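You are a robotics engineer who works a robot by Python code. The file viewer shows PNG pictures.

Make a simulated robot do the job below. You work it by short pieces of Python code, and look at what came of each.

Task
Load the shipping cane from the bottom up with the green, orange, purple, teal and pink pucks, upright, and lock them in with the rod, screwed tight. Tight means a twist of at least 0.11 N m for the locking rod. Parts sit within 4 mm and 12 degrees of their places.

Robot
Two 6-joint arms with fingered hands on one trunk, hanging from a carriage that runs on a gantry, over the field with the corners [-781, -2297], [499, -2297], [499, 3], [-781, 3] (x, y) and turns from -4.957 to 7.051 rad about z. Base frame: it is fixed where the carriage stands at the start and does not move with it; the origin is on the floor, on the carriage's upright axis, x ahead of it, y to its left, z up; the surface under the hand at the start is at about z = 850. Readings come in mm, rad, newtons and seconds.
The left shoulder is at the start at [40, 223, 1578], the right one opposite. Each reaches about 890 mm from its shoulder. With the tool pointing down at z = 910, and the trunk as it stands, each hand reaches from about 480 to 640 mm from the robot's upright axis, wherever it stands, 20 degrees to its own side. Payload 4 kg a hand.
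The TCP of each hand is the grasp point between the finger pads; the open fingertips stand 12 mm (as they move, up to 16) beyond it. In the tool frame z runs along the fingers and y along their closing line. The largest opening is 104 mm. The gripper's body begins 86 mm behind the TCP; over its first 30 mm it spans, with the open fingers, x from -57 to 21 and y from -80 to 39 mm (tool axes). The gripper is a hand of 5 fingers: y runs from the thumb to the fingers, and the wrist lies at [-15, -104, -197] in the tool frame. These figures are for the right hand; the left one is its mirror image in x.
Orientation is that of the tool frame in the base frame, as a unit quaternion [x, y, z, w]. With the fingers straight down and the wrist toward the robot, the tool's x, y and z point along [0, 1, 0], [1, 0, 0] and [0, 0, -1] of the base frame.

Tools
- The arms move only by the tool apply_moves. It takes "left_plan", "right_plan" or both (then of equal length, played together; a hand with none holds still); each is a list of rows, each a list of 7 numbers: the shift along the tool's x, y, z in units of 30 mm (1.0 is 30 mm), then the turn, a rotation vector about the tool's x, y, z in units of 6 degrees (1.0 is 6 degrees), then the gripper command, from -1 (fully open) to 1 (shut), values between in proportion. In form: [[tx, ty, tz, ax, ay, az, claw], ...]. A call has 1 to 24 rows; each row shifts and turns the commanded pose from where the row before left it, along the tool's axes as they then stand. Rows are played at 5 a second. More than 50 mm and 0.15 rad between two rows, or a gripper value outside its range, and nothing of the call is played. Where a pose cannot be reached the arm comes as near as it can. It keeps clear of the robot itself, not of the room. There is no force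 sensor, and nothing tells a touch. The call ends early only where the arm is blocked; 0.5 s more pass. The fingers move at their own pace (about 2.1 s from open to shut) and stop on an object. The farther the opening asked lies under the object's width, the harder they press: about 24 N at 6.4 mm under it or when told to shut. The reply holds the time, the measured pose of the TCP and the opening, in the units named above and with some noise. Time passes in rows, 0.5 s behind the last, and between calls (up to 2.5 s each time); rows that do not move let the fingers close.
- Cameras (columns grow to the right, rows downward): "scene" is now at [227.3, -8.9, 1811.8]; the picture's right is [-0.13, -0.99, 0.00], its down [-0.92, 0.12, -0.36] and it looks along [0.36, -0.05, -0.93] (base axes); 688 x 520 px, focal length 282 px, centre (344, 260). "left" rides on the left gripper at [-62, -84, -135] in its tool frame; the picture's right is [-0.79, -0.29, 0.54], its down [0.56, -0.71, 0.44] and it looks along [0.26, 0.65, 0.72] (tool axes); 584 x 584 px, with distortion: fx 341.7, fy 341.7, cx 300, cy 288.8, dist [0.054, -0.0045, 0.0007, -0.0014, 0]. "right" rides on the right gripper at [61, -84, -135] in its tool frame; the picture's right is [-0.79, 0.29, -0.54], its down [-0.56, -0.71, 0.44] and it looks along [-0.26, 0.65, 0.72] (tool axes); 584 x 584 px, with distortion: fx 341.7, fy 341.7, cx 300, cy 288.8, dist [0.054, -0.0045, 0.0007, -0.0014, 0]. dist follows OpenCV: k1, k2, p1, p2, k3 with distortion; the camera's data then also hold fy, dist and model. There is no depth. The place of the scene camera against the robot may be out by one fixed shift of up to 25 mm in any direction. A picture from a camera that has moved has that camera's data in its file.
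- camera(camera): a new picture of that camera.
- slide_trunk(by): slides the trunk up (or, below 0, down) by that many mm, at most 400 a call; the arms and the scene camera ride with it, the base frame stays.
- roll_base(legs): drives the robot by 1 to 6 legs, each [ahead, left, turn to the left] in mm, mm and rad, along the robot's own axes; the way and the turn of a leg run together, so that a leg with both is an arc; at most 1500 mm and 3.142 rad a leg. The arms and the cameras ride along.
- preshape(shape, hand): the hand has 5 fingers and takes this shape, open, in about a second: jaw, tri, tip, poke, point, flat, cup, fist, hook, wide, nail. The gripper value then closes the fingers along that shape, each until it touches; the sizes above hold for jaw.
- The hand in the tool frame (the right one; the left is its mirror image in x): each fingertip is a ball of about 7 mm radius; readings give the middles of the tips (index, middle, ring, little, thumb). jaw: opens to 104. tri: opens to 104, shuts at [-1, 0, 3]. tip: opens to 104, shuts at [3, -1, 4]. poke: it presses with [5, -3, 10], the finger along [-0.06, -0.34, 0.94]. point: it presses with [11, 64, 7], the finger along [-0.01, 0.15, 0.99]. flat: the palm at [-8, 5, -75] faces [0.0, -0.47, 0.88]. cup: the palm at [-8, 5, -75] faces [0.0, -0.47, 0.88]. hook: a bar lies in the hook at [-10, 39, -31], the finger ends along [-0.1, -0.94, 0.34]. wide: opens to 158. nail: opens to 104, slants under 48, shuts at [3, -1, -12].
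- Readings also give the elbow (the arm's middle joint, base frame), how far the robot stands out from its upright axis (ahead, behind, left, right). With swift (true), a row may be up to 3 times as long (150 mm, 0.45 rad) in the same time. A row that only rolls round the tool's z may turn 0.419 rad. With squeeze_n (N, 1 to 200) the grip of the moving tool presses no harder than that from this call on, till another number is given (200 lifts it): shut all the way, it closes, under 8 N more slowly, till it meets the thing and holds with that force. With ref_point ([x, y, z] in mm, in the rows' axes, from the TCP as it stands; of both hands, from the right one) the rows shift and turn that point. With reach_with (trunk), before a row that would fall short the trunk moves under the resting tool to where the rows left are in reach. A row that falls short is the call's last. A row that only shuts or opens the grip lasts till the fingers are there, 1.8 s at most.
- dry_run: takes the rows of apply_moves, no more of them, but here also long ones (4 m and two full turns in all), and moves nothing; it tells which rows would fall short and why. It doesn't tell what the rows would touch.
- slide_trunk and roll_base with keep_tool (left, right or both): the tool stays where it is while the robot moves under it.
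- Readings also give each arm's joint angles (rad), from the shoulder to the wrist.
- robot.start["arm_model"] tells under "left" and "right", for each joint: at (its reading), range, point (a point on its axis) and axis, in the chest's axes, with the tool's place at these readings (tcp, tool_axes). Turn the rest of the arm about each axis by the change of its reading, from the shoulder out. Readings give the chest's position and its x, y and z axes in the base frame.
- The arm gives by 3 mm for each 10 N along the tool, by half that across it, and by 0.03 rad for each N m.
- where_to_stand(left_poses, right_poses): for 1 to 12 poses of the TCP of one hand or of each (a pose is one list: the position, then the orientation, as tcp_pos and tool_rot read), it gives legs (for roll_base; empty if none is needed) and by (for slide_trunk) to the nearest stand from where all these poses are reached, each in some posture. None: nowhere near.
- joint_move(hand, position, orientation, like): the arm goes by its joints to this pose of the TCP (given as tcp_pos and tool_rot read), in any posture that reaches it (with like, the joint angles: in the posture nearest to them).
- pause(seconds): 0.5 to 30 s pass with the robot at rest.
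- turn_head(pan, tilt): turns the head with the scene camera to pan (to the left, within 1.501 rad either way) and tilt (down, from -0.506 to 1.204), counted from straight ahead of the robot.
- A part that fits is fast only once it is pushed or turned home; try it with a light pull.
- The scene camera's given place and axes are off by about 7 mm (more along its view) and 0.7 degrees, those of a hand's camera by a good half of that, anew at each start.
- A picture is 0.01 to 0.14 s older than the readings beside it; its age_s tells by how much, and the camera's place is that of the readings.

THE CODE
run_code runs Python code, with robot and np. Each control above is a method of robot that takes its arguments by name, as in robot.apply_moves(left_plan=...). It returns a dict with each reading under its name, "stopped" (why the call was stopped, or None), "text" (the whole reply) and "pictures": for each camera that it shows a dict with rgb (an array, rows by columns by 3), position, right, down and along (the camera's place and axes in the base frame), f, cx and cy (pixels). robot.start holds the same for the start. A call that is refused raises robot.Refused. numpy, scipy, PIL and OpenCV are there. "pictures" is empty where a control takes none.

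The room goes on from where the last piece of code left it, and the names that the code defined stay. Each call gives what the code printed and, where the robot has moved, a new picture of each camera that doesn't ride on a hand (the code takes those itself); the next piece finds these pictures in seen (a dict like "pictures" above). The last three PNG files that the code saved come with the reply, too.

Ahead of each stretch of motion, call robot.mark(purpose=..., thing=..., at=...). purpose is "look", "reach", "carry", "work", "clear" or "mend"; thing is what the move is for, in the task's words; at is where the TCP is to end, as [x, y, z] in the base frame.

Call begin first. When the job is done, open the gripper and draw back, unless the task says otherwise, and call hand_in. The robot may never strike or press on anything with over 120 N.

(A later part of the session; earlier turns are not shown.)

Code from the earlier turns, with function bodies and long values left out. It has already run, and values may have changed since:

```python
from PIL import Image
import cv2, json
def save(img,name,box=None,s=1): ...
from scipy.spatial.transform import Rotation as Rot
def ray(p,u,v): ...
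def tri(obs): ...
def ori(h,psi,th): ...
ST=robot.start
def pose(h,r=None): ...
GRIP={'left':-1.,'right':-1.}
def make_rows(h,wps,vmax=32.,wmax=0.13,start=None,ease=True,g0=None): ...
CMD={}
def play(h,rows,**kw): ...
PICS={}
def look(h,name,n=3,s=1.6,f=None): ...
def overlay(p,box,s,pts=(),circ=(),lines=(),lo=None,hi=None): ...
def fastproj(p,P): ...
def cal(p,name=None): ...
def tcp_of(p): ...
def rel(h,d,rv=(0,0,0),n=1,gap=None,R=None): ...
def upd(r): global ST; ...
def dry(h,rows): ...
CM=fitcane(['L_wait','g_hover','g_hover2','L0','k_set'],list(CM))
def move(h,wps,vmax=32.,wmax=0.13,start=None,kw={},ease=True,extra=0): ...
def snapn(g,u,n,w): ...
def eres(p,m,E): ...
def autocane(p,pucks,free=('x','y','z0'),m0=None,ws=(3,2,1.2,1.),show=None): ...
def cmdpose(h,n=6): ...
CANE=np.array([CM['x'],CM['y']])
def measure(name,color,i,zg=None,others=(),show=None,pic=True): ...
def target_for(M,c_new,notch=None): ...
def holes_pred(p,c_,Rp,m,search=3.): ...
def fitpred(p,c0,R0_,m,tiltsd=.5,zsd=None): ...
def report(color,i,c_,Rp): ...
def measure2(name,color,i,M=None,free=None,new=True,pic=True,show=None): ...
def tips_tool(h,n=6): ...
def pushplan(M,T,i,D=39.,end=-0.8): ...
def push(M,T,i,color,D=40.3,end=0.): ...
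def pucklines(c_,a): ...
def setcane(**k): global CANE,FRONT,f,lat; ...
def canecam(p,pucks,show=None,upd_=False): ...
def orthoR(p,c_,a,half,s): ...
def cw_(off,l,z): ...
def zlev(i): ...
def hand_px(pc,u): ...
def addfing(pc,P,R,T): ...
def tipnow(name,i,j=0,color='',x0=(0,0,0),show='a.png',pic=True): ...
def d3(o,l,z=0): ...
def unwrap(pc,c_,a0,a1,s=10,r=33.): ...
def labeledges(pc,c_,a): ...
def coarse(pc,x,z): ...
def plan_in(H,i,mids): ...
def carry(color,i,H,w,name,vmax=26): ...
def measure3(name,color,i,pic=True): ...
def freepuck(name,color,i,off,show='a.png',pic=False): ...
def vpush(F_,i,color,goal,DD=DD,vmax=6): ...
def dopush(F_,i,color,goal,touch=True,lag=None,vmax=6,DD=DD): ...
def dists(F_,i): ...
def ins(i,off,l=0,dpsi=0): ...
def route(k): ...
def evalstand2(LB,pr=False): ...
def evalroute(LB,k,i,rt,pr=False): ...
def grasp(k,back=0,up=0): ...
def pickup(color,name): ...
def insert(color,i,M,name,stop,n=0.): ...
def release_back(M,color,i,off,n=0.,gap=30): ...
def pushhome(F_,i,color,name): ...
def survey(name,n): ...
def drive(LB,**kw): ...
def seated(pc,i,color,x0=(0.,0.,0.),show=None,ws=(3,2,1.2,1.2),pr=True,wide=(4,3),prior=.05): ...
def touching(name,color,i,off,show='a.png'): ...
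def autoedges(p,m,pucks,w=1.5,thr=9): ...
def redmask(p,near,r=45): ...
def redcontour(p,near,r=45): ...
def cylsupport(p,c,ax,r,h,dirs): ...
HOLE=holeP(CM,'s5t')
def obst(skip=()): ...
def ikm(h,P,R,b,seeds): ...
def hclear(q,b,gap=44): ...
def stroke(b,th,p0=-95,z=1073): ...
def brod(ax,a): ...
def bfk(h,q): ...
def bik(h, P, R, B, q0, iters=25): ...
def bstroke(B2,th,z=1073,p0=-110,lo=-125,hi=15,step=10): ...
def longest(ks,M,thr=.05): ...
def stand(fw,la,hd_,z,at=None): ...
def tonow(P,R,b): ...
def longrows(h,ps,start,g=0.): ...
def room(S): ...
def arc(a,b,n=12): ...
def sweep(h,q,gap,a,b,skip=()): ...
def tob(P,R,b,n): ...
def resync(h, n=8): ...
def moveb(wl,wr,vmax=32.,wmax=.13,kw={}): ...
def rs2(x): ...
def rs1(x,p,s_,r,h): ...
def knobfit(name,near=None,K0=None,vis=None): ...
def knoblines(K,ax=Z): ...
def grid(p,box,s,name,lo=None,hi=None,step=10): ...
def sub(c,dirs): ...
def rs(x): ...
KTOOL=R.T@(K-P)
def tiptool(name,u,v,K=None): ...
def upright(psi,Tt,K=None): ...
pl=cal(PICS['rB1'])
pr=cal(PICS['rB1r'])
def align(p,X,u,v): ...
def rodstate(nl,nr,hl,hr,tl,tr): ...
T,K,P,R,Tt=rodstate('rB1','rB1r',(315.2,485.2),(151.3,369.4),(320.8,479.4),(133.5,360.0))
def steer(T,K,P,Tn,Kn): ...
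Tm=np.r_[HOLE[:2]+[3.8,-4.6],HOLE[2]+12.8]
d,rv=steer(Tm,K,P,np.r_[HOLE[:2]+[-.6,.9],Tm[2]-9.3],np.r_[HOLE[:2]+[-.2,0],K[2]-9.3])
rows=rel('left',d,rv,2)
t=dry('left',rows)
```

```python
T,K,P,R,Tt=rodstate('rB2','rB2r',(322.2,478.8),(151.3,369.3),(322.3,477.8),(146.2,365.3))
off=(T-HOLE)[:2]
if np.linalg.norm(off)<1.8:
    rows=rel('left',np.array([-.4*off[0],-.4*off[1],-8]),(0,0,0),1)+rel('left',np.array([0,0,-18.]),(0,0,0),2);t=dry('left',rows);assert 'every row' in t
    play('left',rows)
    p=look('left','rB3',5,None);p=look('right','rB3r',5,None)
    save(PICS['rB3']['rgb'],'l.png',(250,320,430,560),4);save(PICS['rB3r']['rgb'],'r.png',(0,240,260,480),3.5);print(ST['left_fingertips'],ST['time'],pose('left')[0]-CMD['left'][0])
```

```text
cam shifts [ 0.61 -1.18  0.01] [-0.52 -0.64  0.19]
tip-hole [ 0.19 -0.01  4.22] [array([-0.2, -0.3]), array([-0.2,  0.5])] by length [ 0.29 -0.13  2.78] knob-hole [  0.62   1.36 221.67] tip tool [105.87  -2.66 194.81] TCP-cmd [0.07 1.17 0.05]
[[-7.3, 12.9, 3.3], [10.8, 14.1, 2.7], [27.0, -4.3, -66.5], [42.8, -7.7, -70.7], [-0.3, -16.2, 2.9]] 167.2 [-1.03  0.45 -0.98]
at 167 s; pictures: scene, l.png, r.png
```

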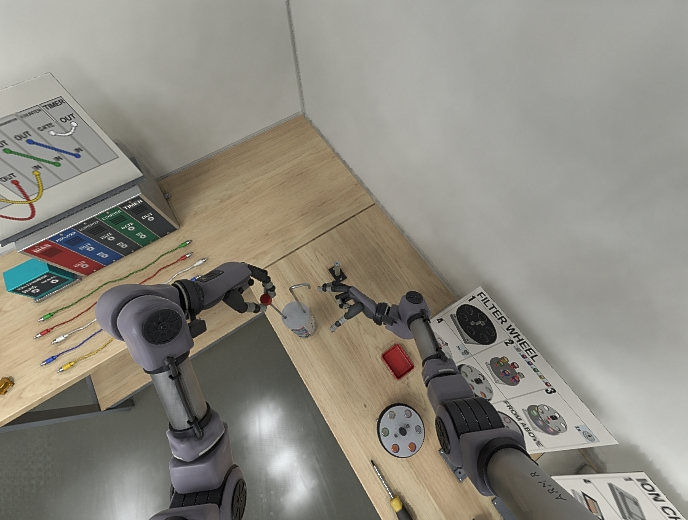

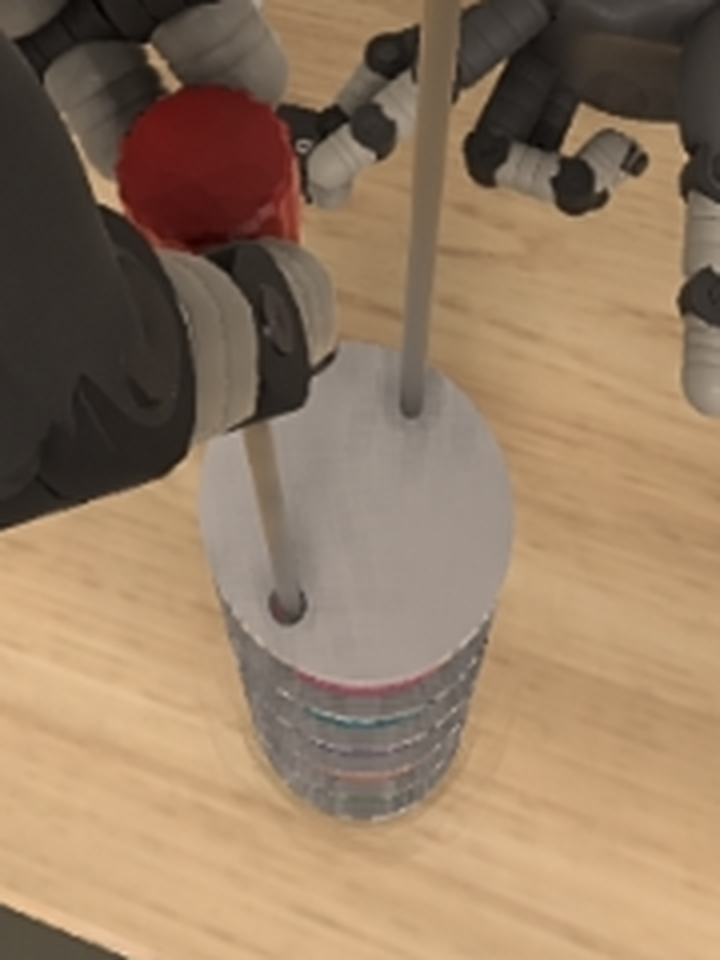

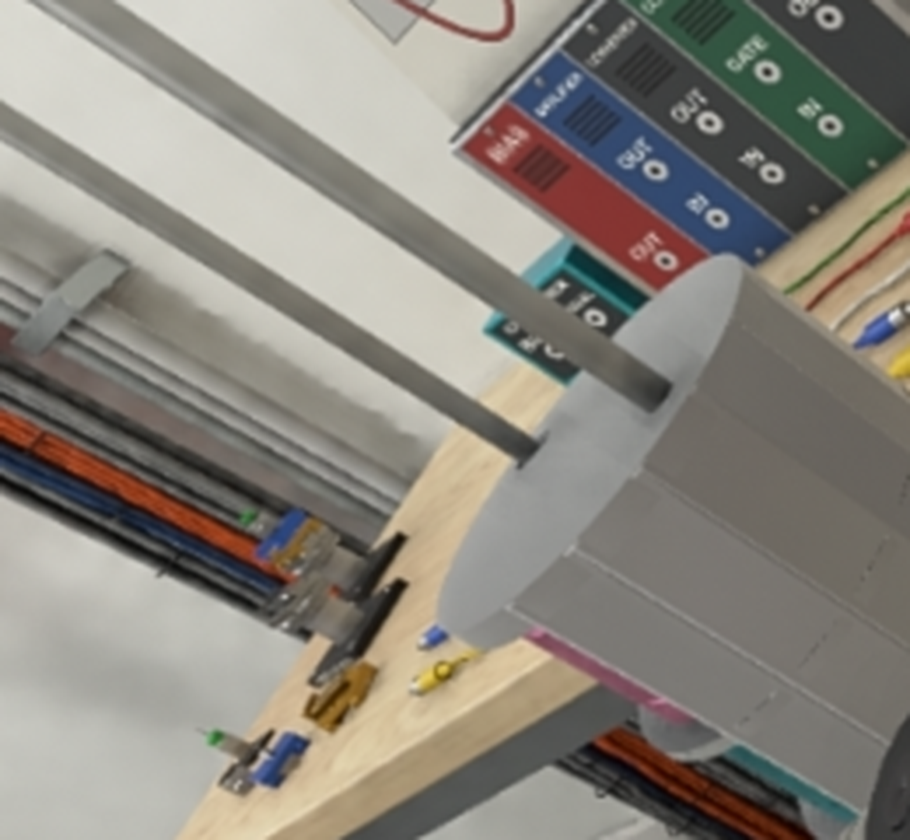

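```python
def shift(a,b,box):
    A=cv2.cvtColor(a['rgb'],cv2.COLOR_RGB2GRAY).astype(np.float32);Bm=cv2.cvtColor(b['rgb'],cv2.COLOR_RGB2GRAY).astype(np.float32)
    x0,y0,x1,y1=box;W=np.float32([[1,0,x0],[0,1,y0]])
    try: c,W=cv2.findTransformECC(A[y0:y1,x0:x1].copy(),Bm,W,cv2.MOTION_TRANSLATION,(3,60,1e-5),None,3)
    except Exception as e: return np.array([99.,99.])
    return W[:,2]-[x0,y0]
def knobtop(p):
    c=redcontour(p,(303,362),30);return np.array([(c[:,0].min()+c[:,0].max())/2,c[:,1].min()])
CBOX=(178,338,200,392)
k0=knobtop(PICS['rB3']);print(k0,knobtop(PICS['rB2']),shift(PICS['rB0r'],PICS['rB3r'],CBOX))
tipz=1032.
for i,zt in enumerate((996,957)):
    rows,ps=make_rows('left',[(CMD['left'][0]+[0,0,zt-tipz],CMD['left'][1])],12,.1,CMD['left']);assert 'every row' in dry('left',rows)
    play('left',rows);CMD['left']=ps[-1];tipz=zt
    a=look('left','rC%d'%i,3,None);b=look('right','rC%dr'%i,3,None);P,R=tcp_of(a)
    dk=knobtop(a)-k0;dc=shift(PICS['rB0r'],b,CBOX)
    print(zt,len(rows),'knob px',dk,'cane px',dc,'knob-hole',P+R@KTOOL+[.65,-1.05,0]-HOLE,ST['left_finger_gap'],ST['left_fingertips'])
    if np.abs(dk).max()>2.2 or np.abs(dc).max()>2.5: print('halt');break
save(a['rgb'],'l.png',(250,320,430,560),4);save(b['rgb'],'r.png',(0,240,260,480),3.5)
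```

```text
[301.38 340.62] [301.62 340.62] [-0.18  0.12]
996 4 knob px [-0.12  0.  ] cane px [-0.14  0.27] knob-hole [  0.34   0.63 158.16] 15.6 [[-7.3, 12.9, 3.3], [10.8, 14.1, 2.7], [27.0, -4.3, -66.5], [42.8, -7.7, -70.7], [-0.3, -16.2, 2.9]]
957 5 knob px [-0.38  0.25] cane px [-0.11  0.3 ] knob-hole [  0.87  -0.15 119.48] 14.9 [[-7.3, 12.9, 3.3], [10.8, 14.1, 2.7], [27.0, -4.3, -66.5], [42.8, -7.7, -70.7], [-0.3, -16.2, 2.9]]
at 170 s; pictures: scene, l.png, r.png
```

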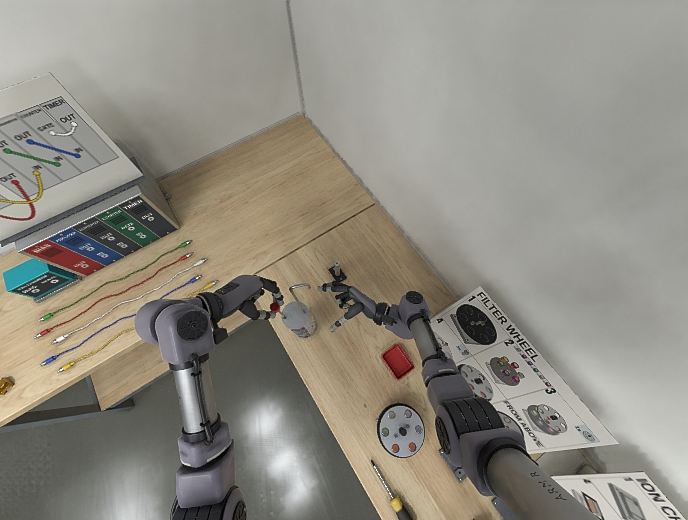

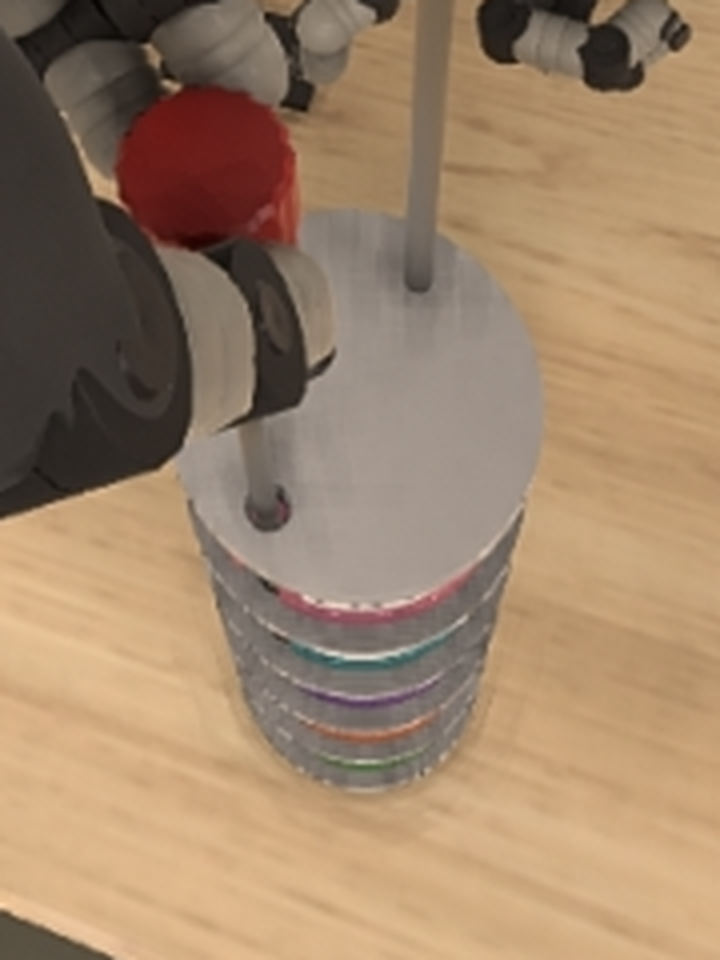

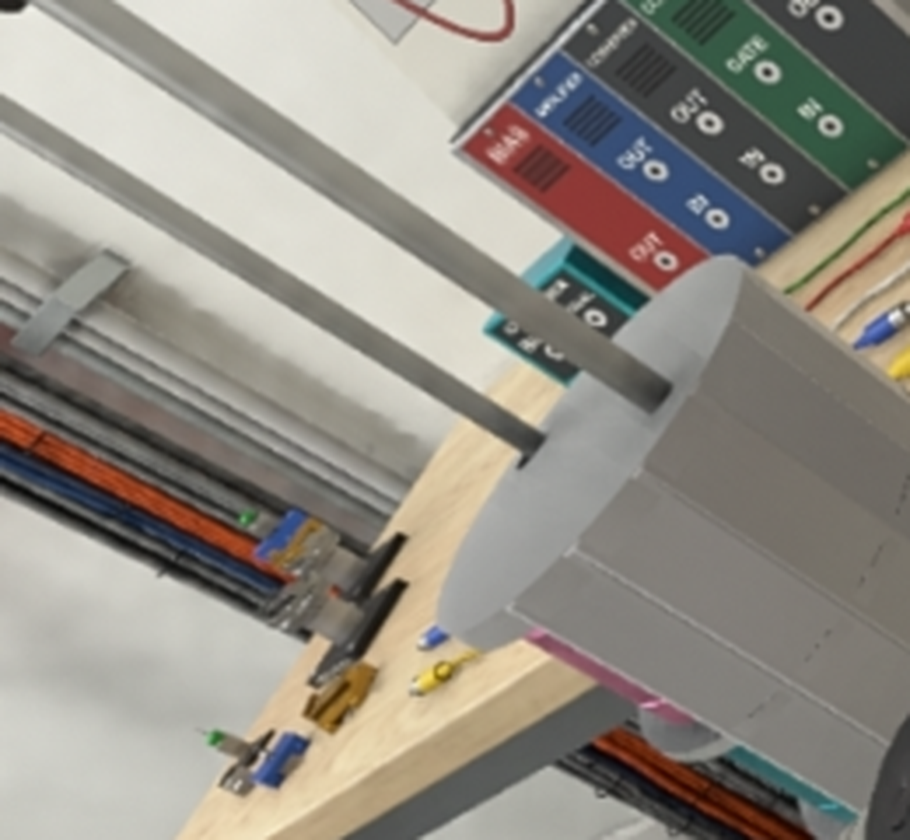

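```python
for i,(zt,dxy) in enumerate(((916,(.1,-.6)),(866,(0,0))),2):
    rows,ps=make_rows('left',[(CMD['left'][0]+[*dxy,zt-tipz],CMD['left'][1])],12,.1,CMD['left']);assert 'every row' in dry('left',rows)
    play('left',rows);CMD['left']=ps[-1];tipz=zt
    a=look('left','rC%d'%i,3,None);b=look('right','rC%dr'%i,3,None);P,R=tcp_of(a)
    dk=knobtop(a)-k0;dc=shift(PICS['rB0r'],b,CBOX)
    print(zt,len(rows),'knob px',dk,'cane px',dc,'knob-hole',P+R@KTOOL+[.65,-1.05,0]-HOLE,ST['left_finger_gap'],ST['left_fingertips'])
    if np.abs(dk).max()>2.2 or np.abs(dc).max()>2.5: print('halt');break
save(a['rgb'],'l.png',(230,280,450,560),3.5);save(b['rgb'],'r.png',(0,240,260,480),3.5)
```

```text
916 5 knob px [-0.25  0.25] cane px [-0.05  0.25] knob-hole [ 0.97 -0.96 79.21] 14.9 [[-7.3, 12.9, 3.3], [10.8, 14.1, 2.7], [27.0, -4.3, -66.5], [42.8, -7.7, -70.7], [-0.3, -16.2, 2.9]]
866 6 knob px [-0.38  0.5 ] cane px [ 0.15 -0.08] knob-hole [ 0.13 -0.67 28.44] 14.9 [[-7.3, 12.9, 3.3], [10.8, 14.1, 2.7], [27.0, -4.3, -66.5], [42.8, -7.7, -70.7], [-0.3, -15.3, 2.7]]
at 173 s; pictures: scene, l.png, r.png
```

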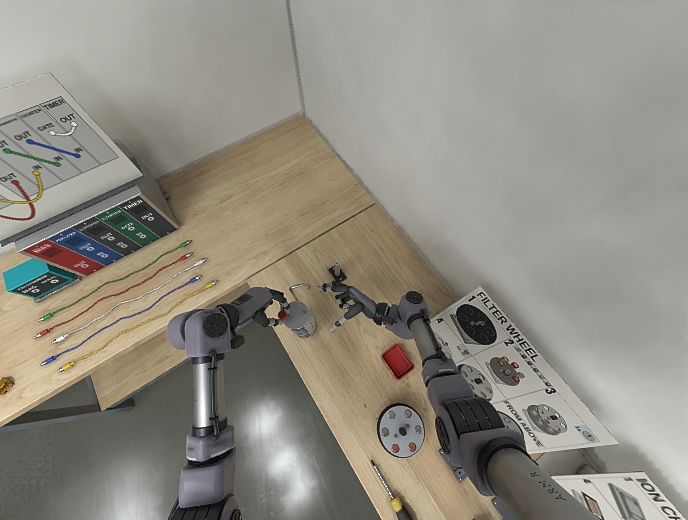

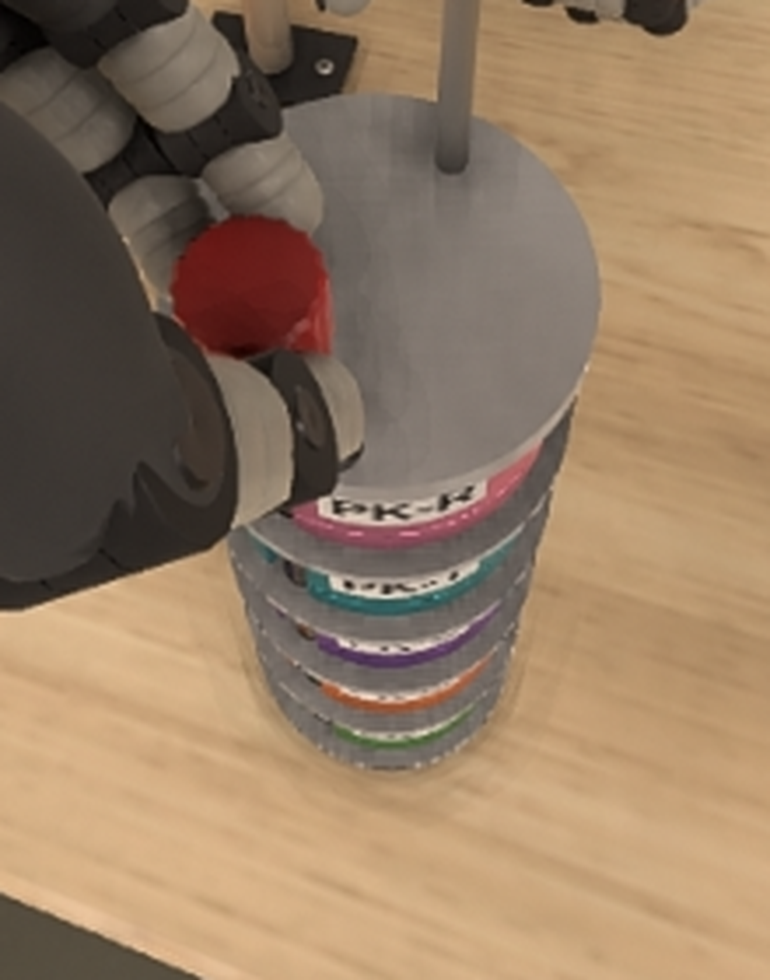

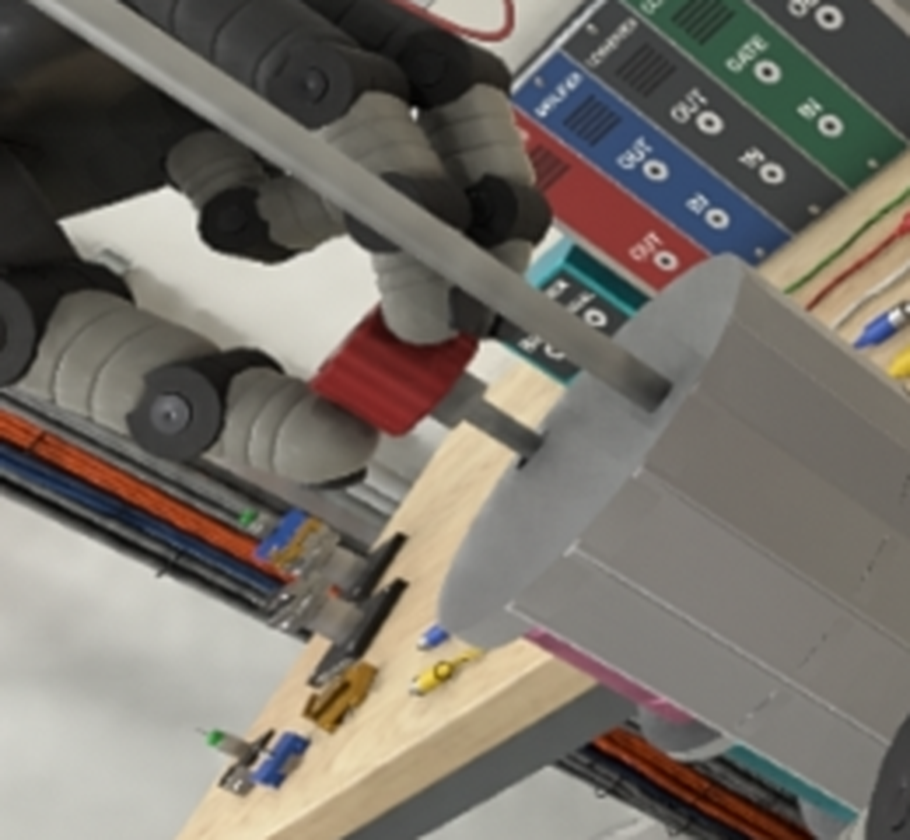

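```python
print(CM);print(ST['right_fingertips'],ST['right_shape'])
b=look('right','rC4r',6,None);ar=align(cal(b),HOLE,151.3,369.3)
t=np.radians(np.arange(0,360,3))[:,None];ring=lambda z,r=37.35:np.c_[CANE+r*np.c_[np.cos(t),np.sin(t)],np.full(len(t),z)]
Image.fromarray(overlay(ar,(110,300,290,500),5,lines=[ring(1054.4),ring(1012.6),ring(973.7)])).save('r.png')
grid(b,(80,325,170,400),11,'s.png')
for z in (8,10,11,12,13,14,15): print(z,fastproj(ar,(HOLE+[0,0,z])[None]))
grid(PICS['fin5'],(290,270,470,470),5,'l.png')
```

```text
{'x': 550.2, 'y': 92.6, 'z0': 857.0, 'pitch': np.float64(38.91074813215124), 'R': 37.35, 'th': np.float64(3.066094386686104), 'topth': np.float64(5.950157327346545), 'front': 160.95, 'rh': 28.05, 'base': np.float64(6.278276054271013), 'hr': 4.2}
[[10.8, 57.0, 2.7], [-10.1, 58.9, 4.1], [-26.1, -7.2, -55.0], [-41.5, -9.7, -62.2], [0.1, -59.8, 2.1]] tri
8 [[140.81 362.78]]
10 [[138.14 361.12]]
11 [[136.8  360.28]]
12 [[135.45 359.44]]
13 [[134.1 358.6]]
14 [[132.74 357.76]]
15 [[131.37 356.91]]
at 173 s; pictures: r.png, s.png, l.png
```

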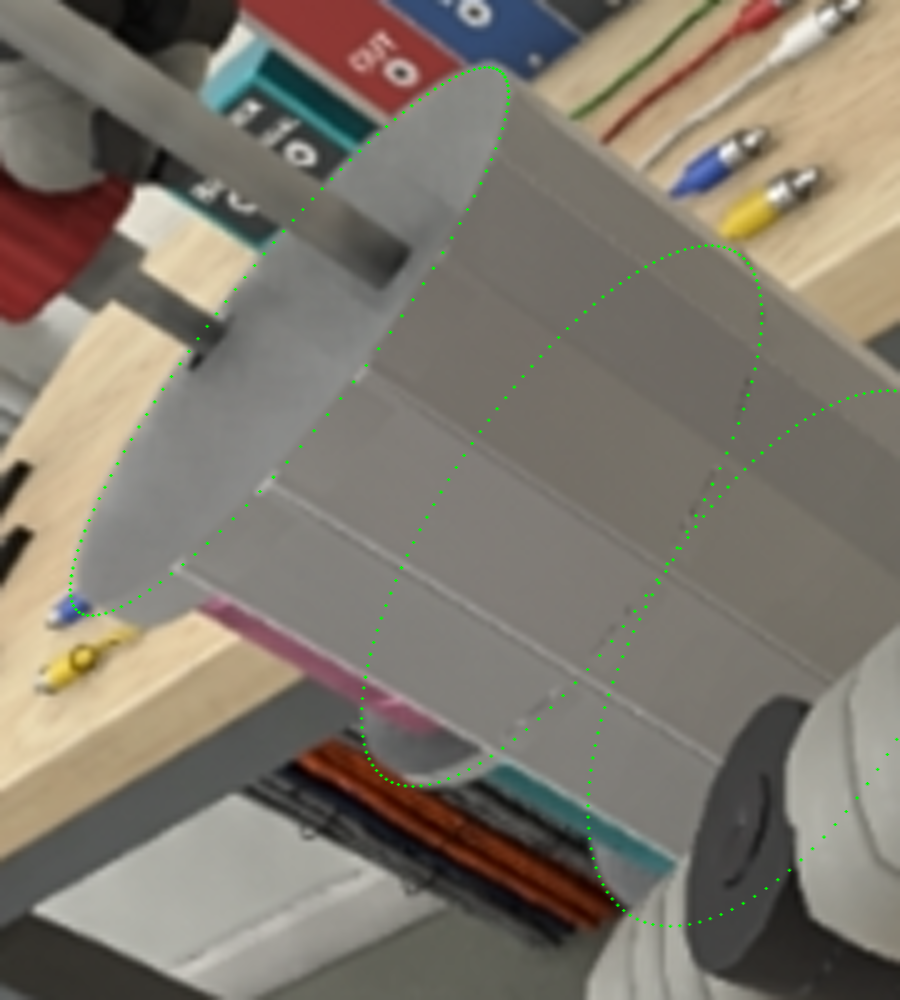

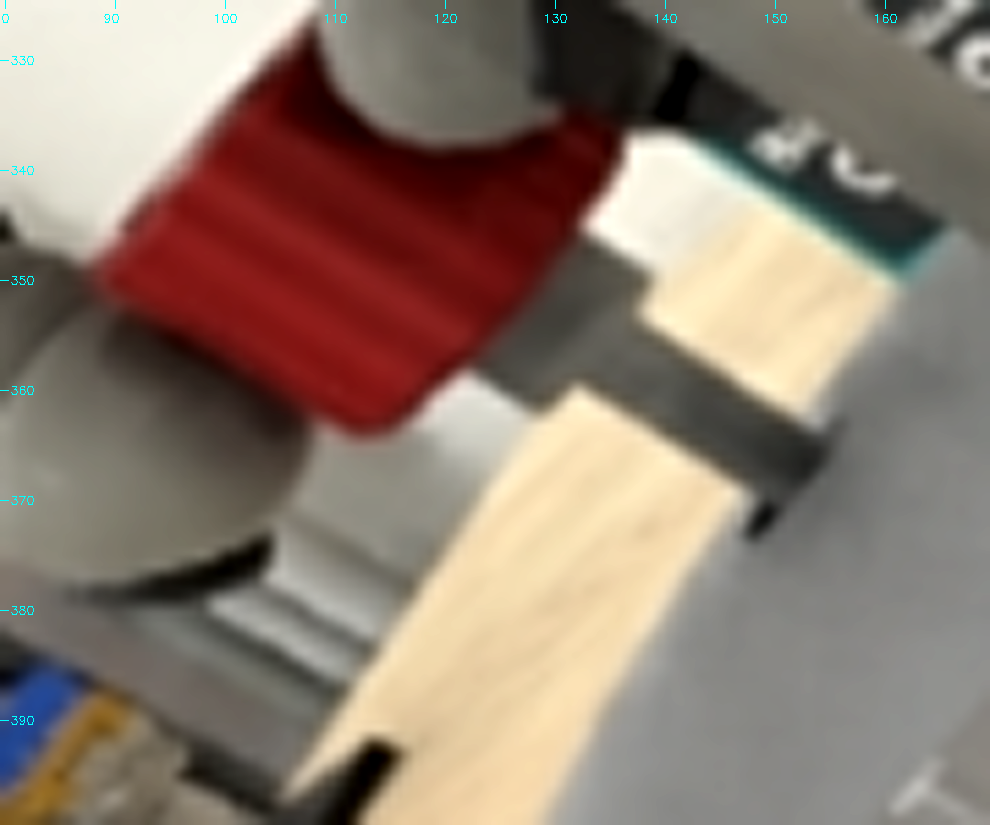

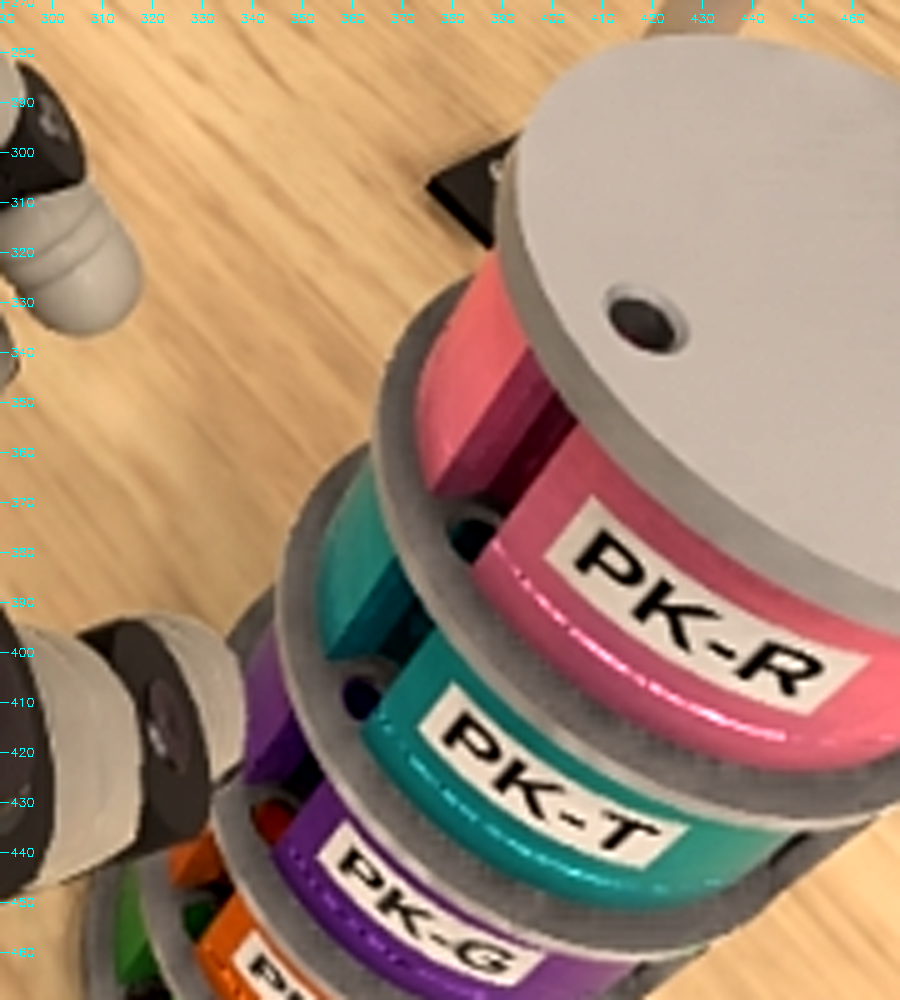

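```python
rows=rel('left',np.array([.2,-.3,-10.]),(0,0,0),2);assert 'every row' in dry('left',rows)
play('left',rows)
a=look('left','rC5',4,None);b=look('right','rC5r',6,None);P,R=tcp_of(a)
print('knob px',knobtop(a)-k0,'cane px',shift(PICS['rB0r'],b,CBOX),'knob-hole',P+R@KTOOL+[.65,-1.05,0]-HOLE,P-CMD['left'][0],ST['left_finger_gap'],ST['left_fingertips'])
grid(b,(90,330,180,405),11,'r.png');save(a['rgb'],'l.png',(230,280,450,560),3.5)
```

```text
knob px [-0.25  0.5 ] cane px [ 0.59 -0.11] knob-hole [ 1.96 -2.04 16.81] [ 0.53 -0.29 -2.81] 14.5 [[-7.3, 14.0, 4.1], [10.8, 14.1, 2.7], [27.0, -4.3, -66.5], [42.8, -7.7, -70.7], [-0.3, -15.3, 2.7]]
at 174 s; pictures: scene, r.png, l.png
```

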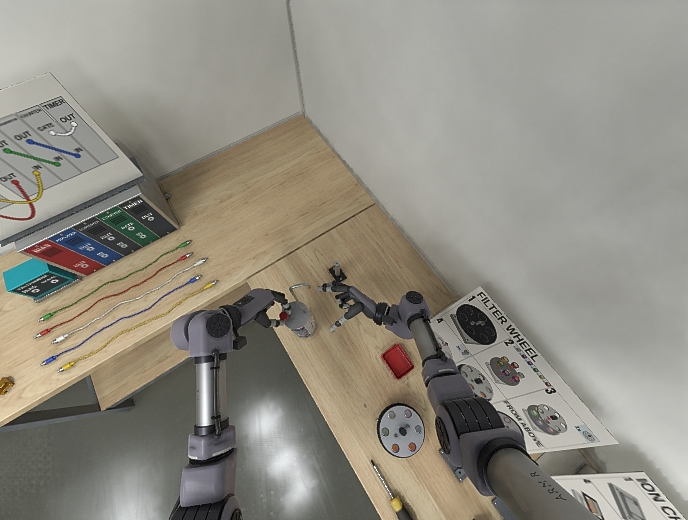

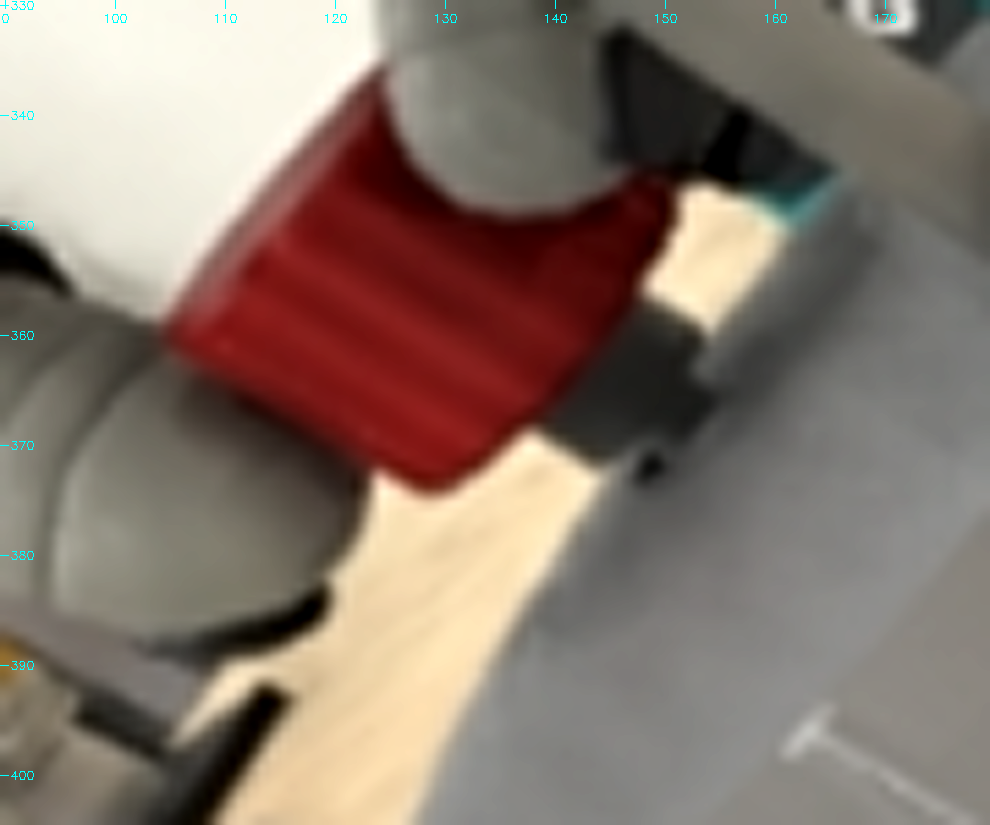

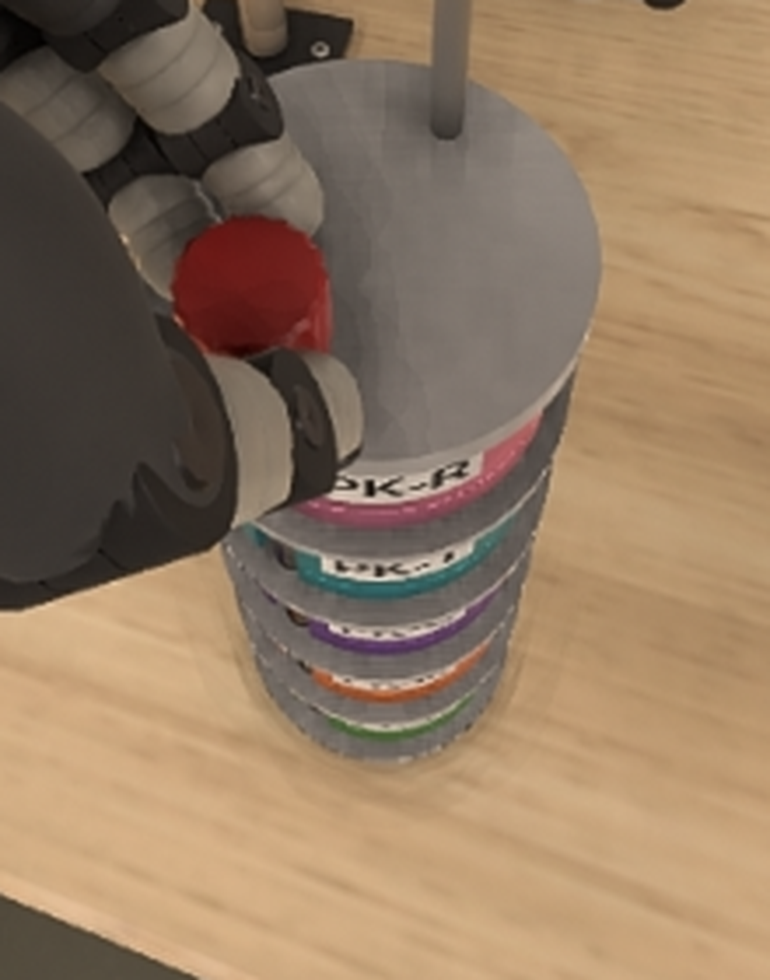

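```python
robot.mark(purpose='reach',thing='shipping cane',at=[float(CANE[0]+11),float(CANE[1]-4),1012.])
upd(robot.preshape(shape='tip',hand='right'));GRIP['right']=-1.
print(ST['right_fingertips'],ST['right_finger_gap'],ST['left_fingertips'],ST['time'])
a=look('left','rC6',4,1.6);b=look('right','rC6r',6,1.6)
```

```text
[[10.5, 58.8, 2.1], [-10.1, -4.4, -45.1], [-26.1, -7.2, -55.0], [-41.5, -9.7, -62.2], [-0.1, -58.9, 1.6]] 96.1 [[-6.8, 12.8, 4.0], [10.4, 14.5, 3.9], [27.0, -4.3, -66.5], [42.8, -7.7, -70.7], [-0.3, -15.3, 2.7]] 174.6
at 177 s; pictures: scene, l.png, r.png
```

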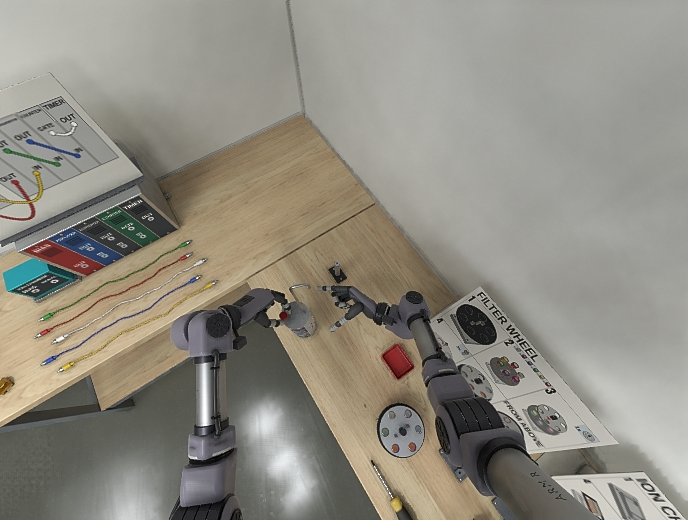

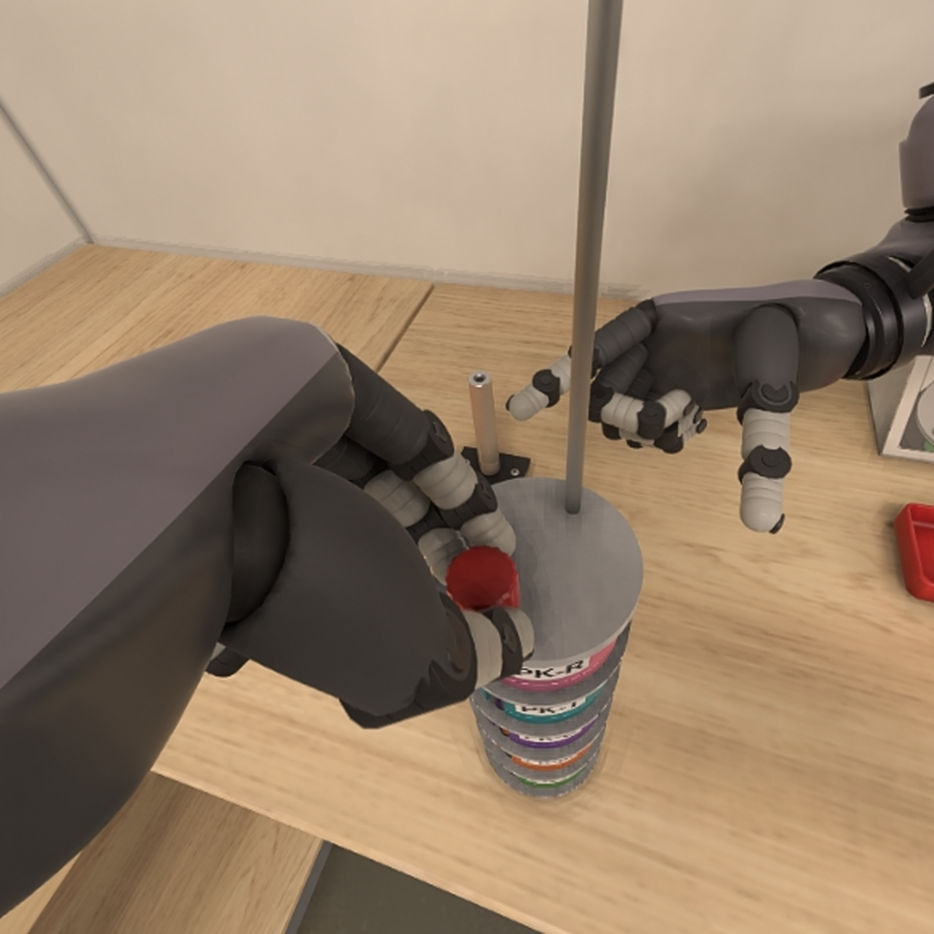

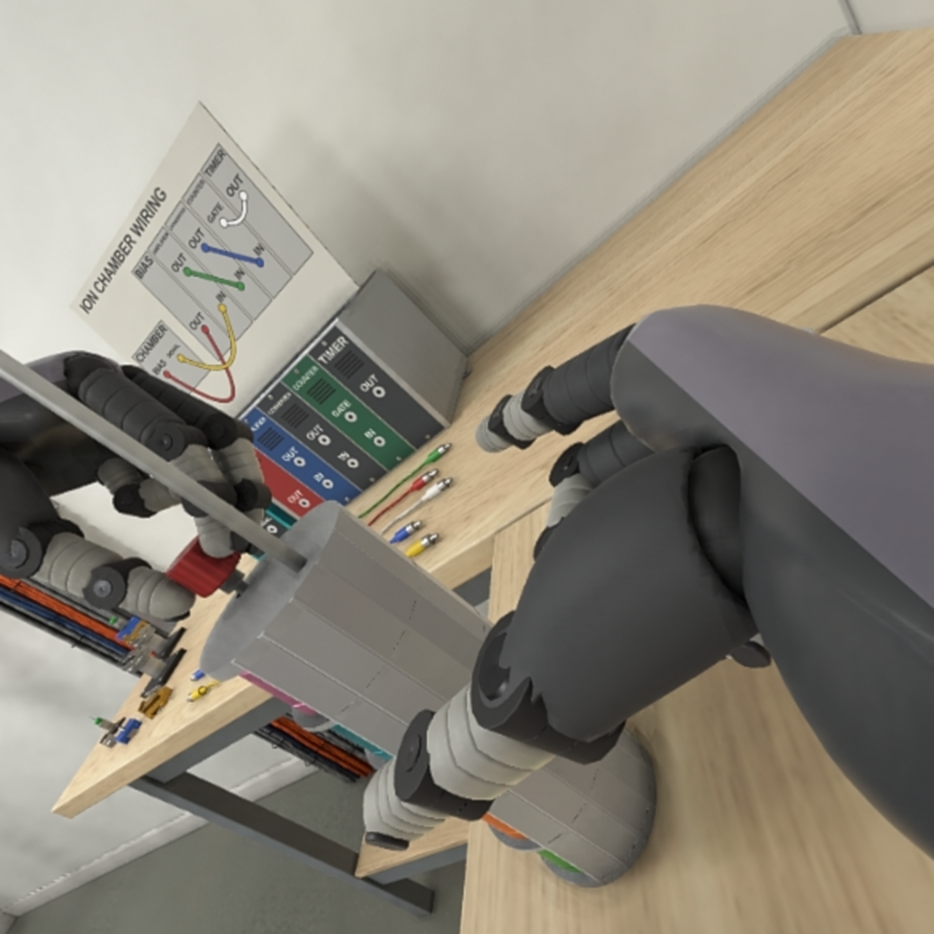

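```python
pl=cal(PICS['rC6']);PRt,RRt=tcp_of(PICS['rC6r']);print(PRt,CMD['right'][0])
F=np.array(ST['right_fingertips']);W=PRt+F@RRt.T
im=overlay(pl,(300,170,510,350),5,circ=[np.r_[w,7] for w in W],lines=[PRt+np.array([[-10,y,z] for y in np.arange(-20,45,2.)])@RRt.T for z in (-10,-20,-30)]);Image.fromarray(im).save('l.png')
def ontool(u,v,x):
    o=RRt.T@(pl['position']-PRt);d=RRt.T@ray(pl,u,v);return o+d*(x-o[0])/d[0]
print(ontool(374,254,-10),ontool(406,262,-10),ontool(423,252,-10))
```

```text
[ 632.1    69.39 1023.71] [ 632.32   68.02 1023.97]
[-10.    29.41 -28.91] [-10.     2.18 -32.45] [-10.    -5.7  -47.65]
at 177 s; pictures: l.png
```

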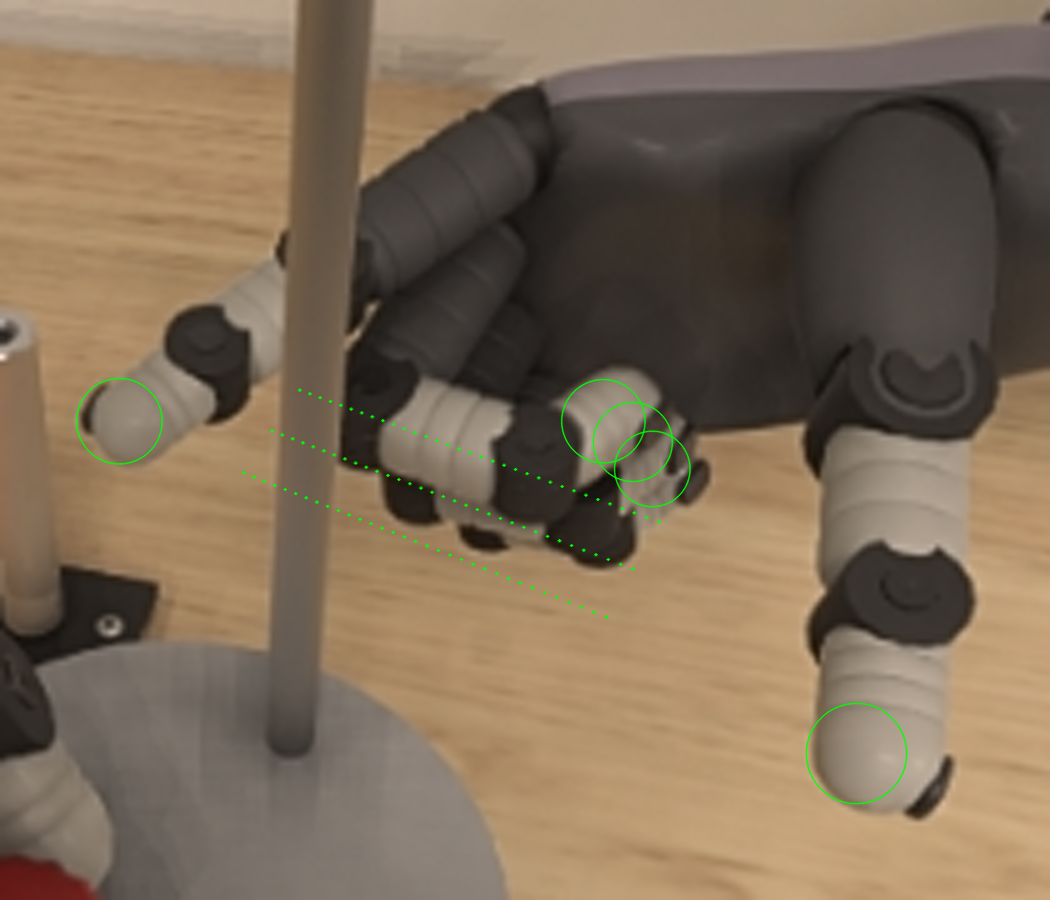

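```python
RG=ori('right',170,10)@Rot.from_rotvec([0,0,np.radians(6.2)]).as_matrix()
if (RG@np.array([9.5,87,.8]))[2]>3: RG=ori('right',170,10)@Rot.from_rotvec([0,0,-np.radians(6.2)]).as_matrix()
print(RG@np.array([9.5,87,.8]))
MID=np.array([4.75,-.5,3.4]);u=np.array([np.cos(np.radians(170)),np.sin(np.radians(170)),0])
dr=align(cal(PICS['rC6r']),HOLE,151.6,369.2)['position']-cal(PICS['rC6r'])['position'];print(dr)
PG=np.r_[CANE,1011.]-14*u-RG@MID;print(PG)
for nm,X,r in (('mid DIP',(-10,2,-32),9),('mid link',(-10,12,-31),9),('mid PIP',(-10,29,-29),10),('ring',(-26,-4,-37),8.5)): print(nm,np.linalg.norm((PG+RG@X)[:2]-CANE)-37.35-r)
move('right',[(PG-u*25,RG,104),(PG-u*2,RG,104)],start=CMD['right'],vmax=18)
a=look('left','rC7',4,1.6);b=look('right','rC7r',6,1.6)
```

```text
[14.41 86.33 -0.09]
[-0.68 -0.81  0.35]
[ 568.1    89.43 1006.89]
mid DIP 5.1131463219697295
mid link 5.45367206308601
mid PIP 8.960921223321868
ring 13.569483010545227
right 5 rows; at [ 569.3   89.6 1007.5] err [-0.77  0.52  0.61] rot err deg [ 0.15 -0.11 -0.28] gap 96.1 margin 0.08 elbow 249
at 184 s; pictures: scene, l.png, r.png
```

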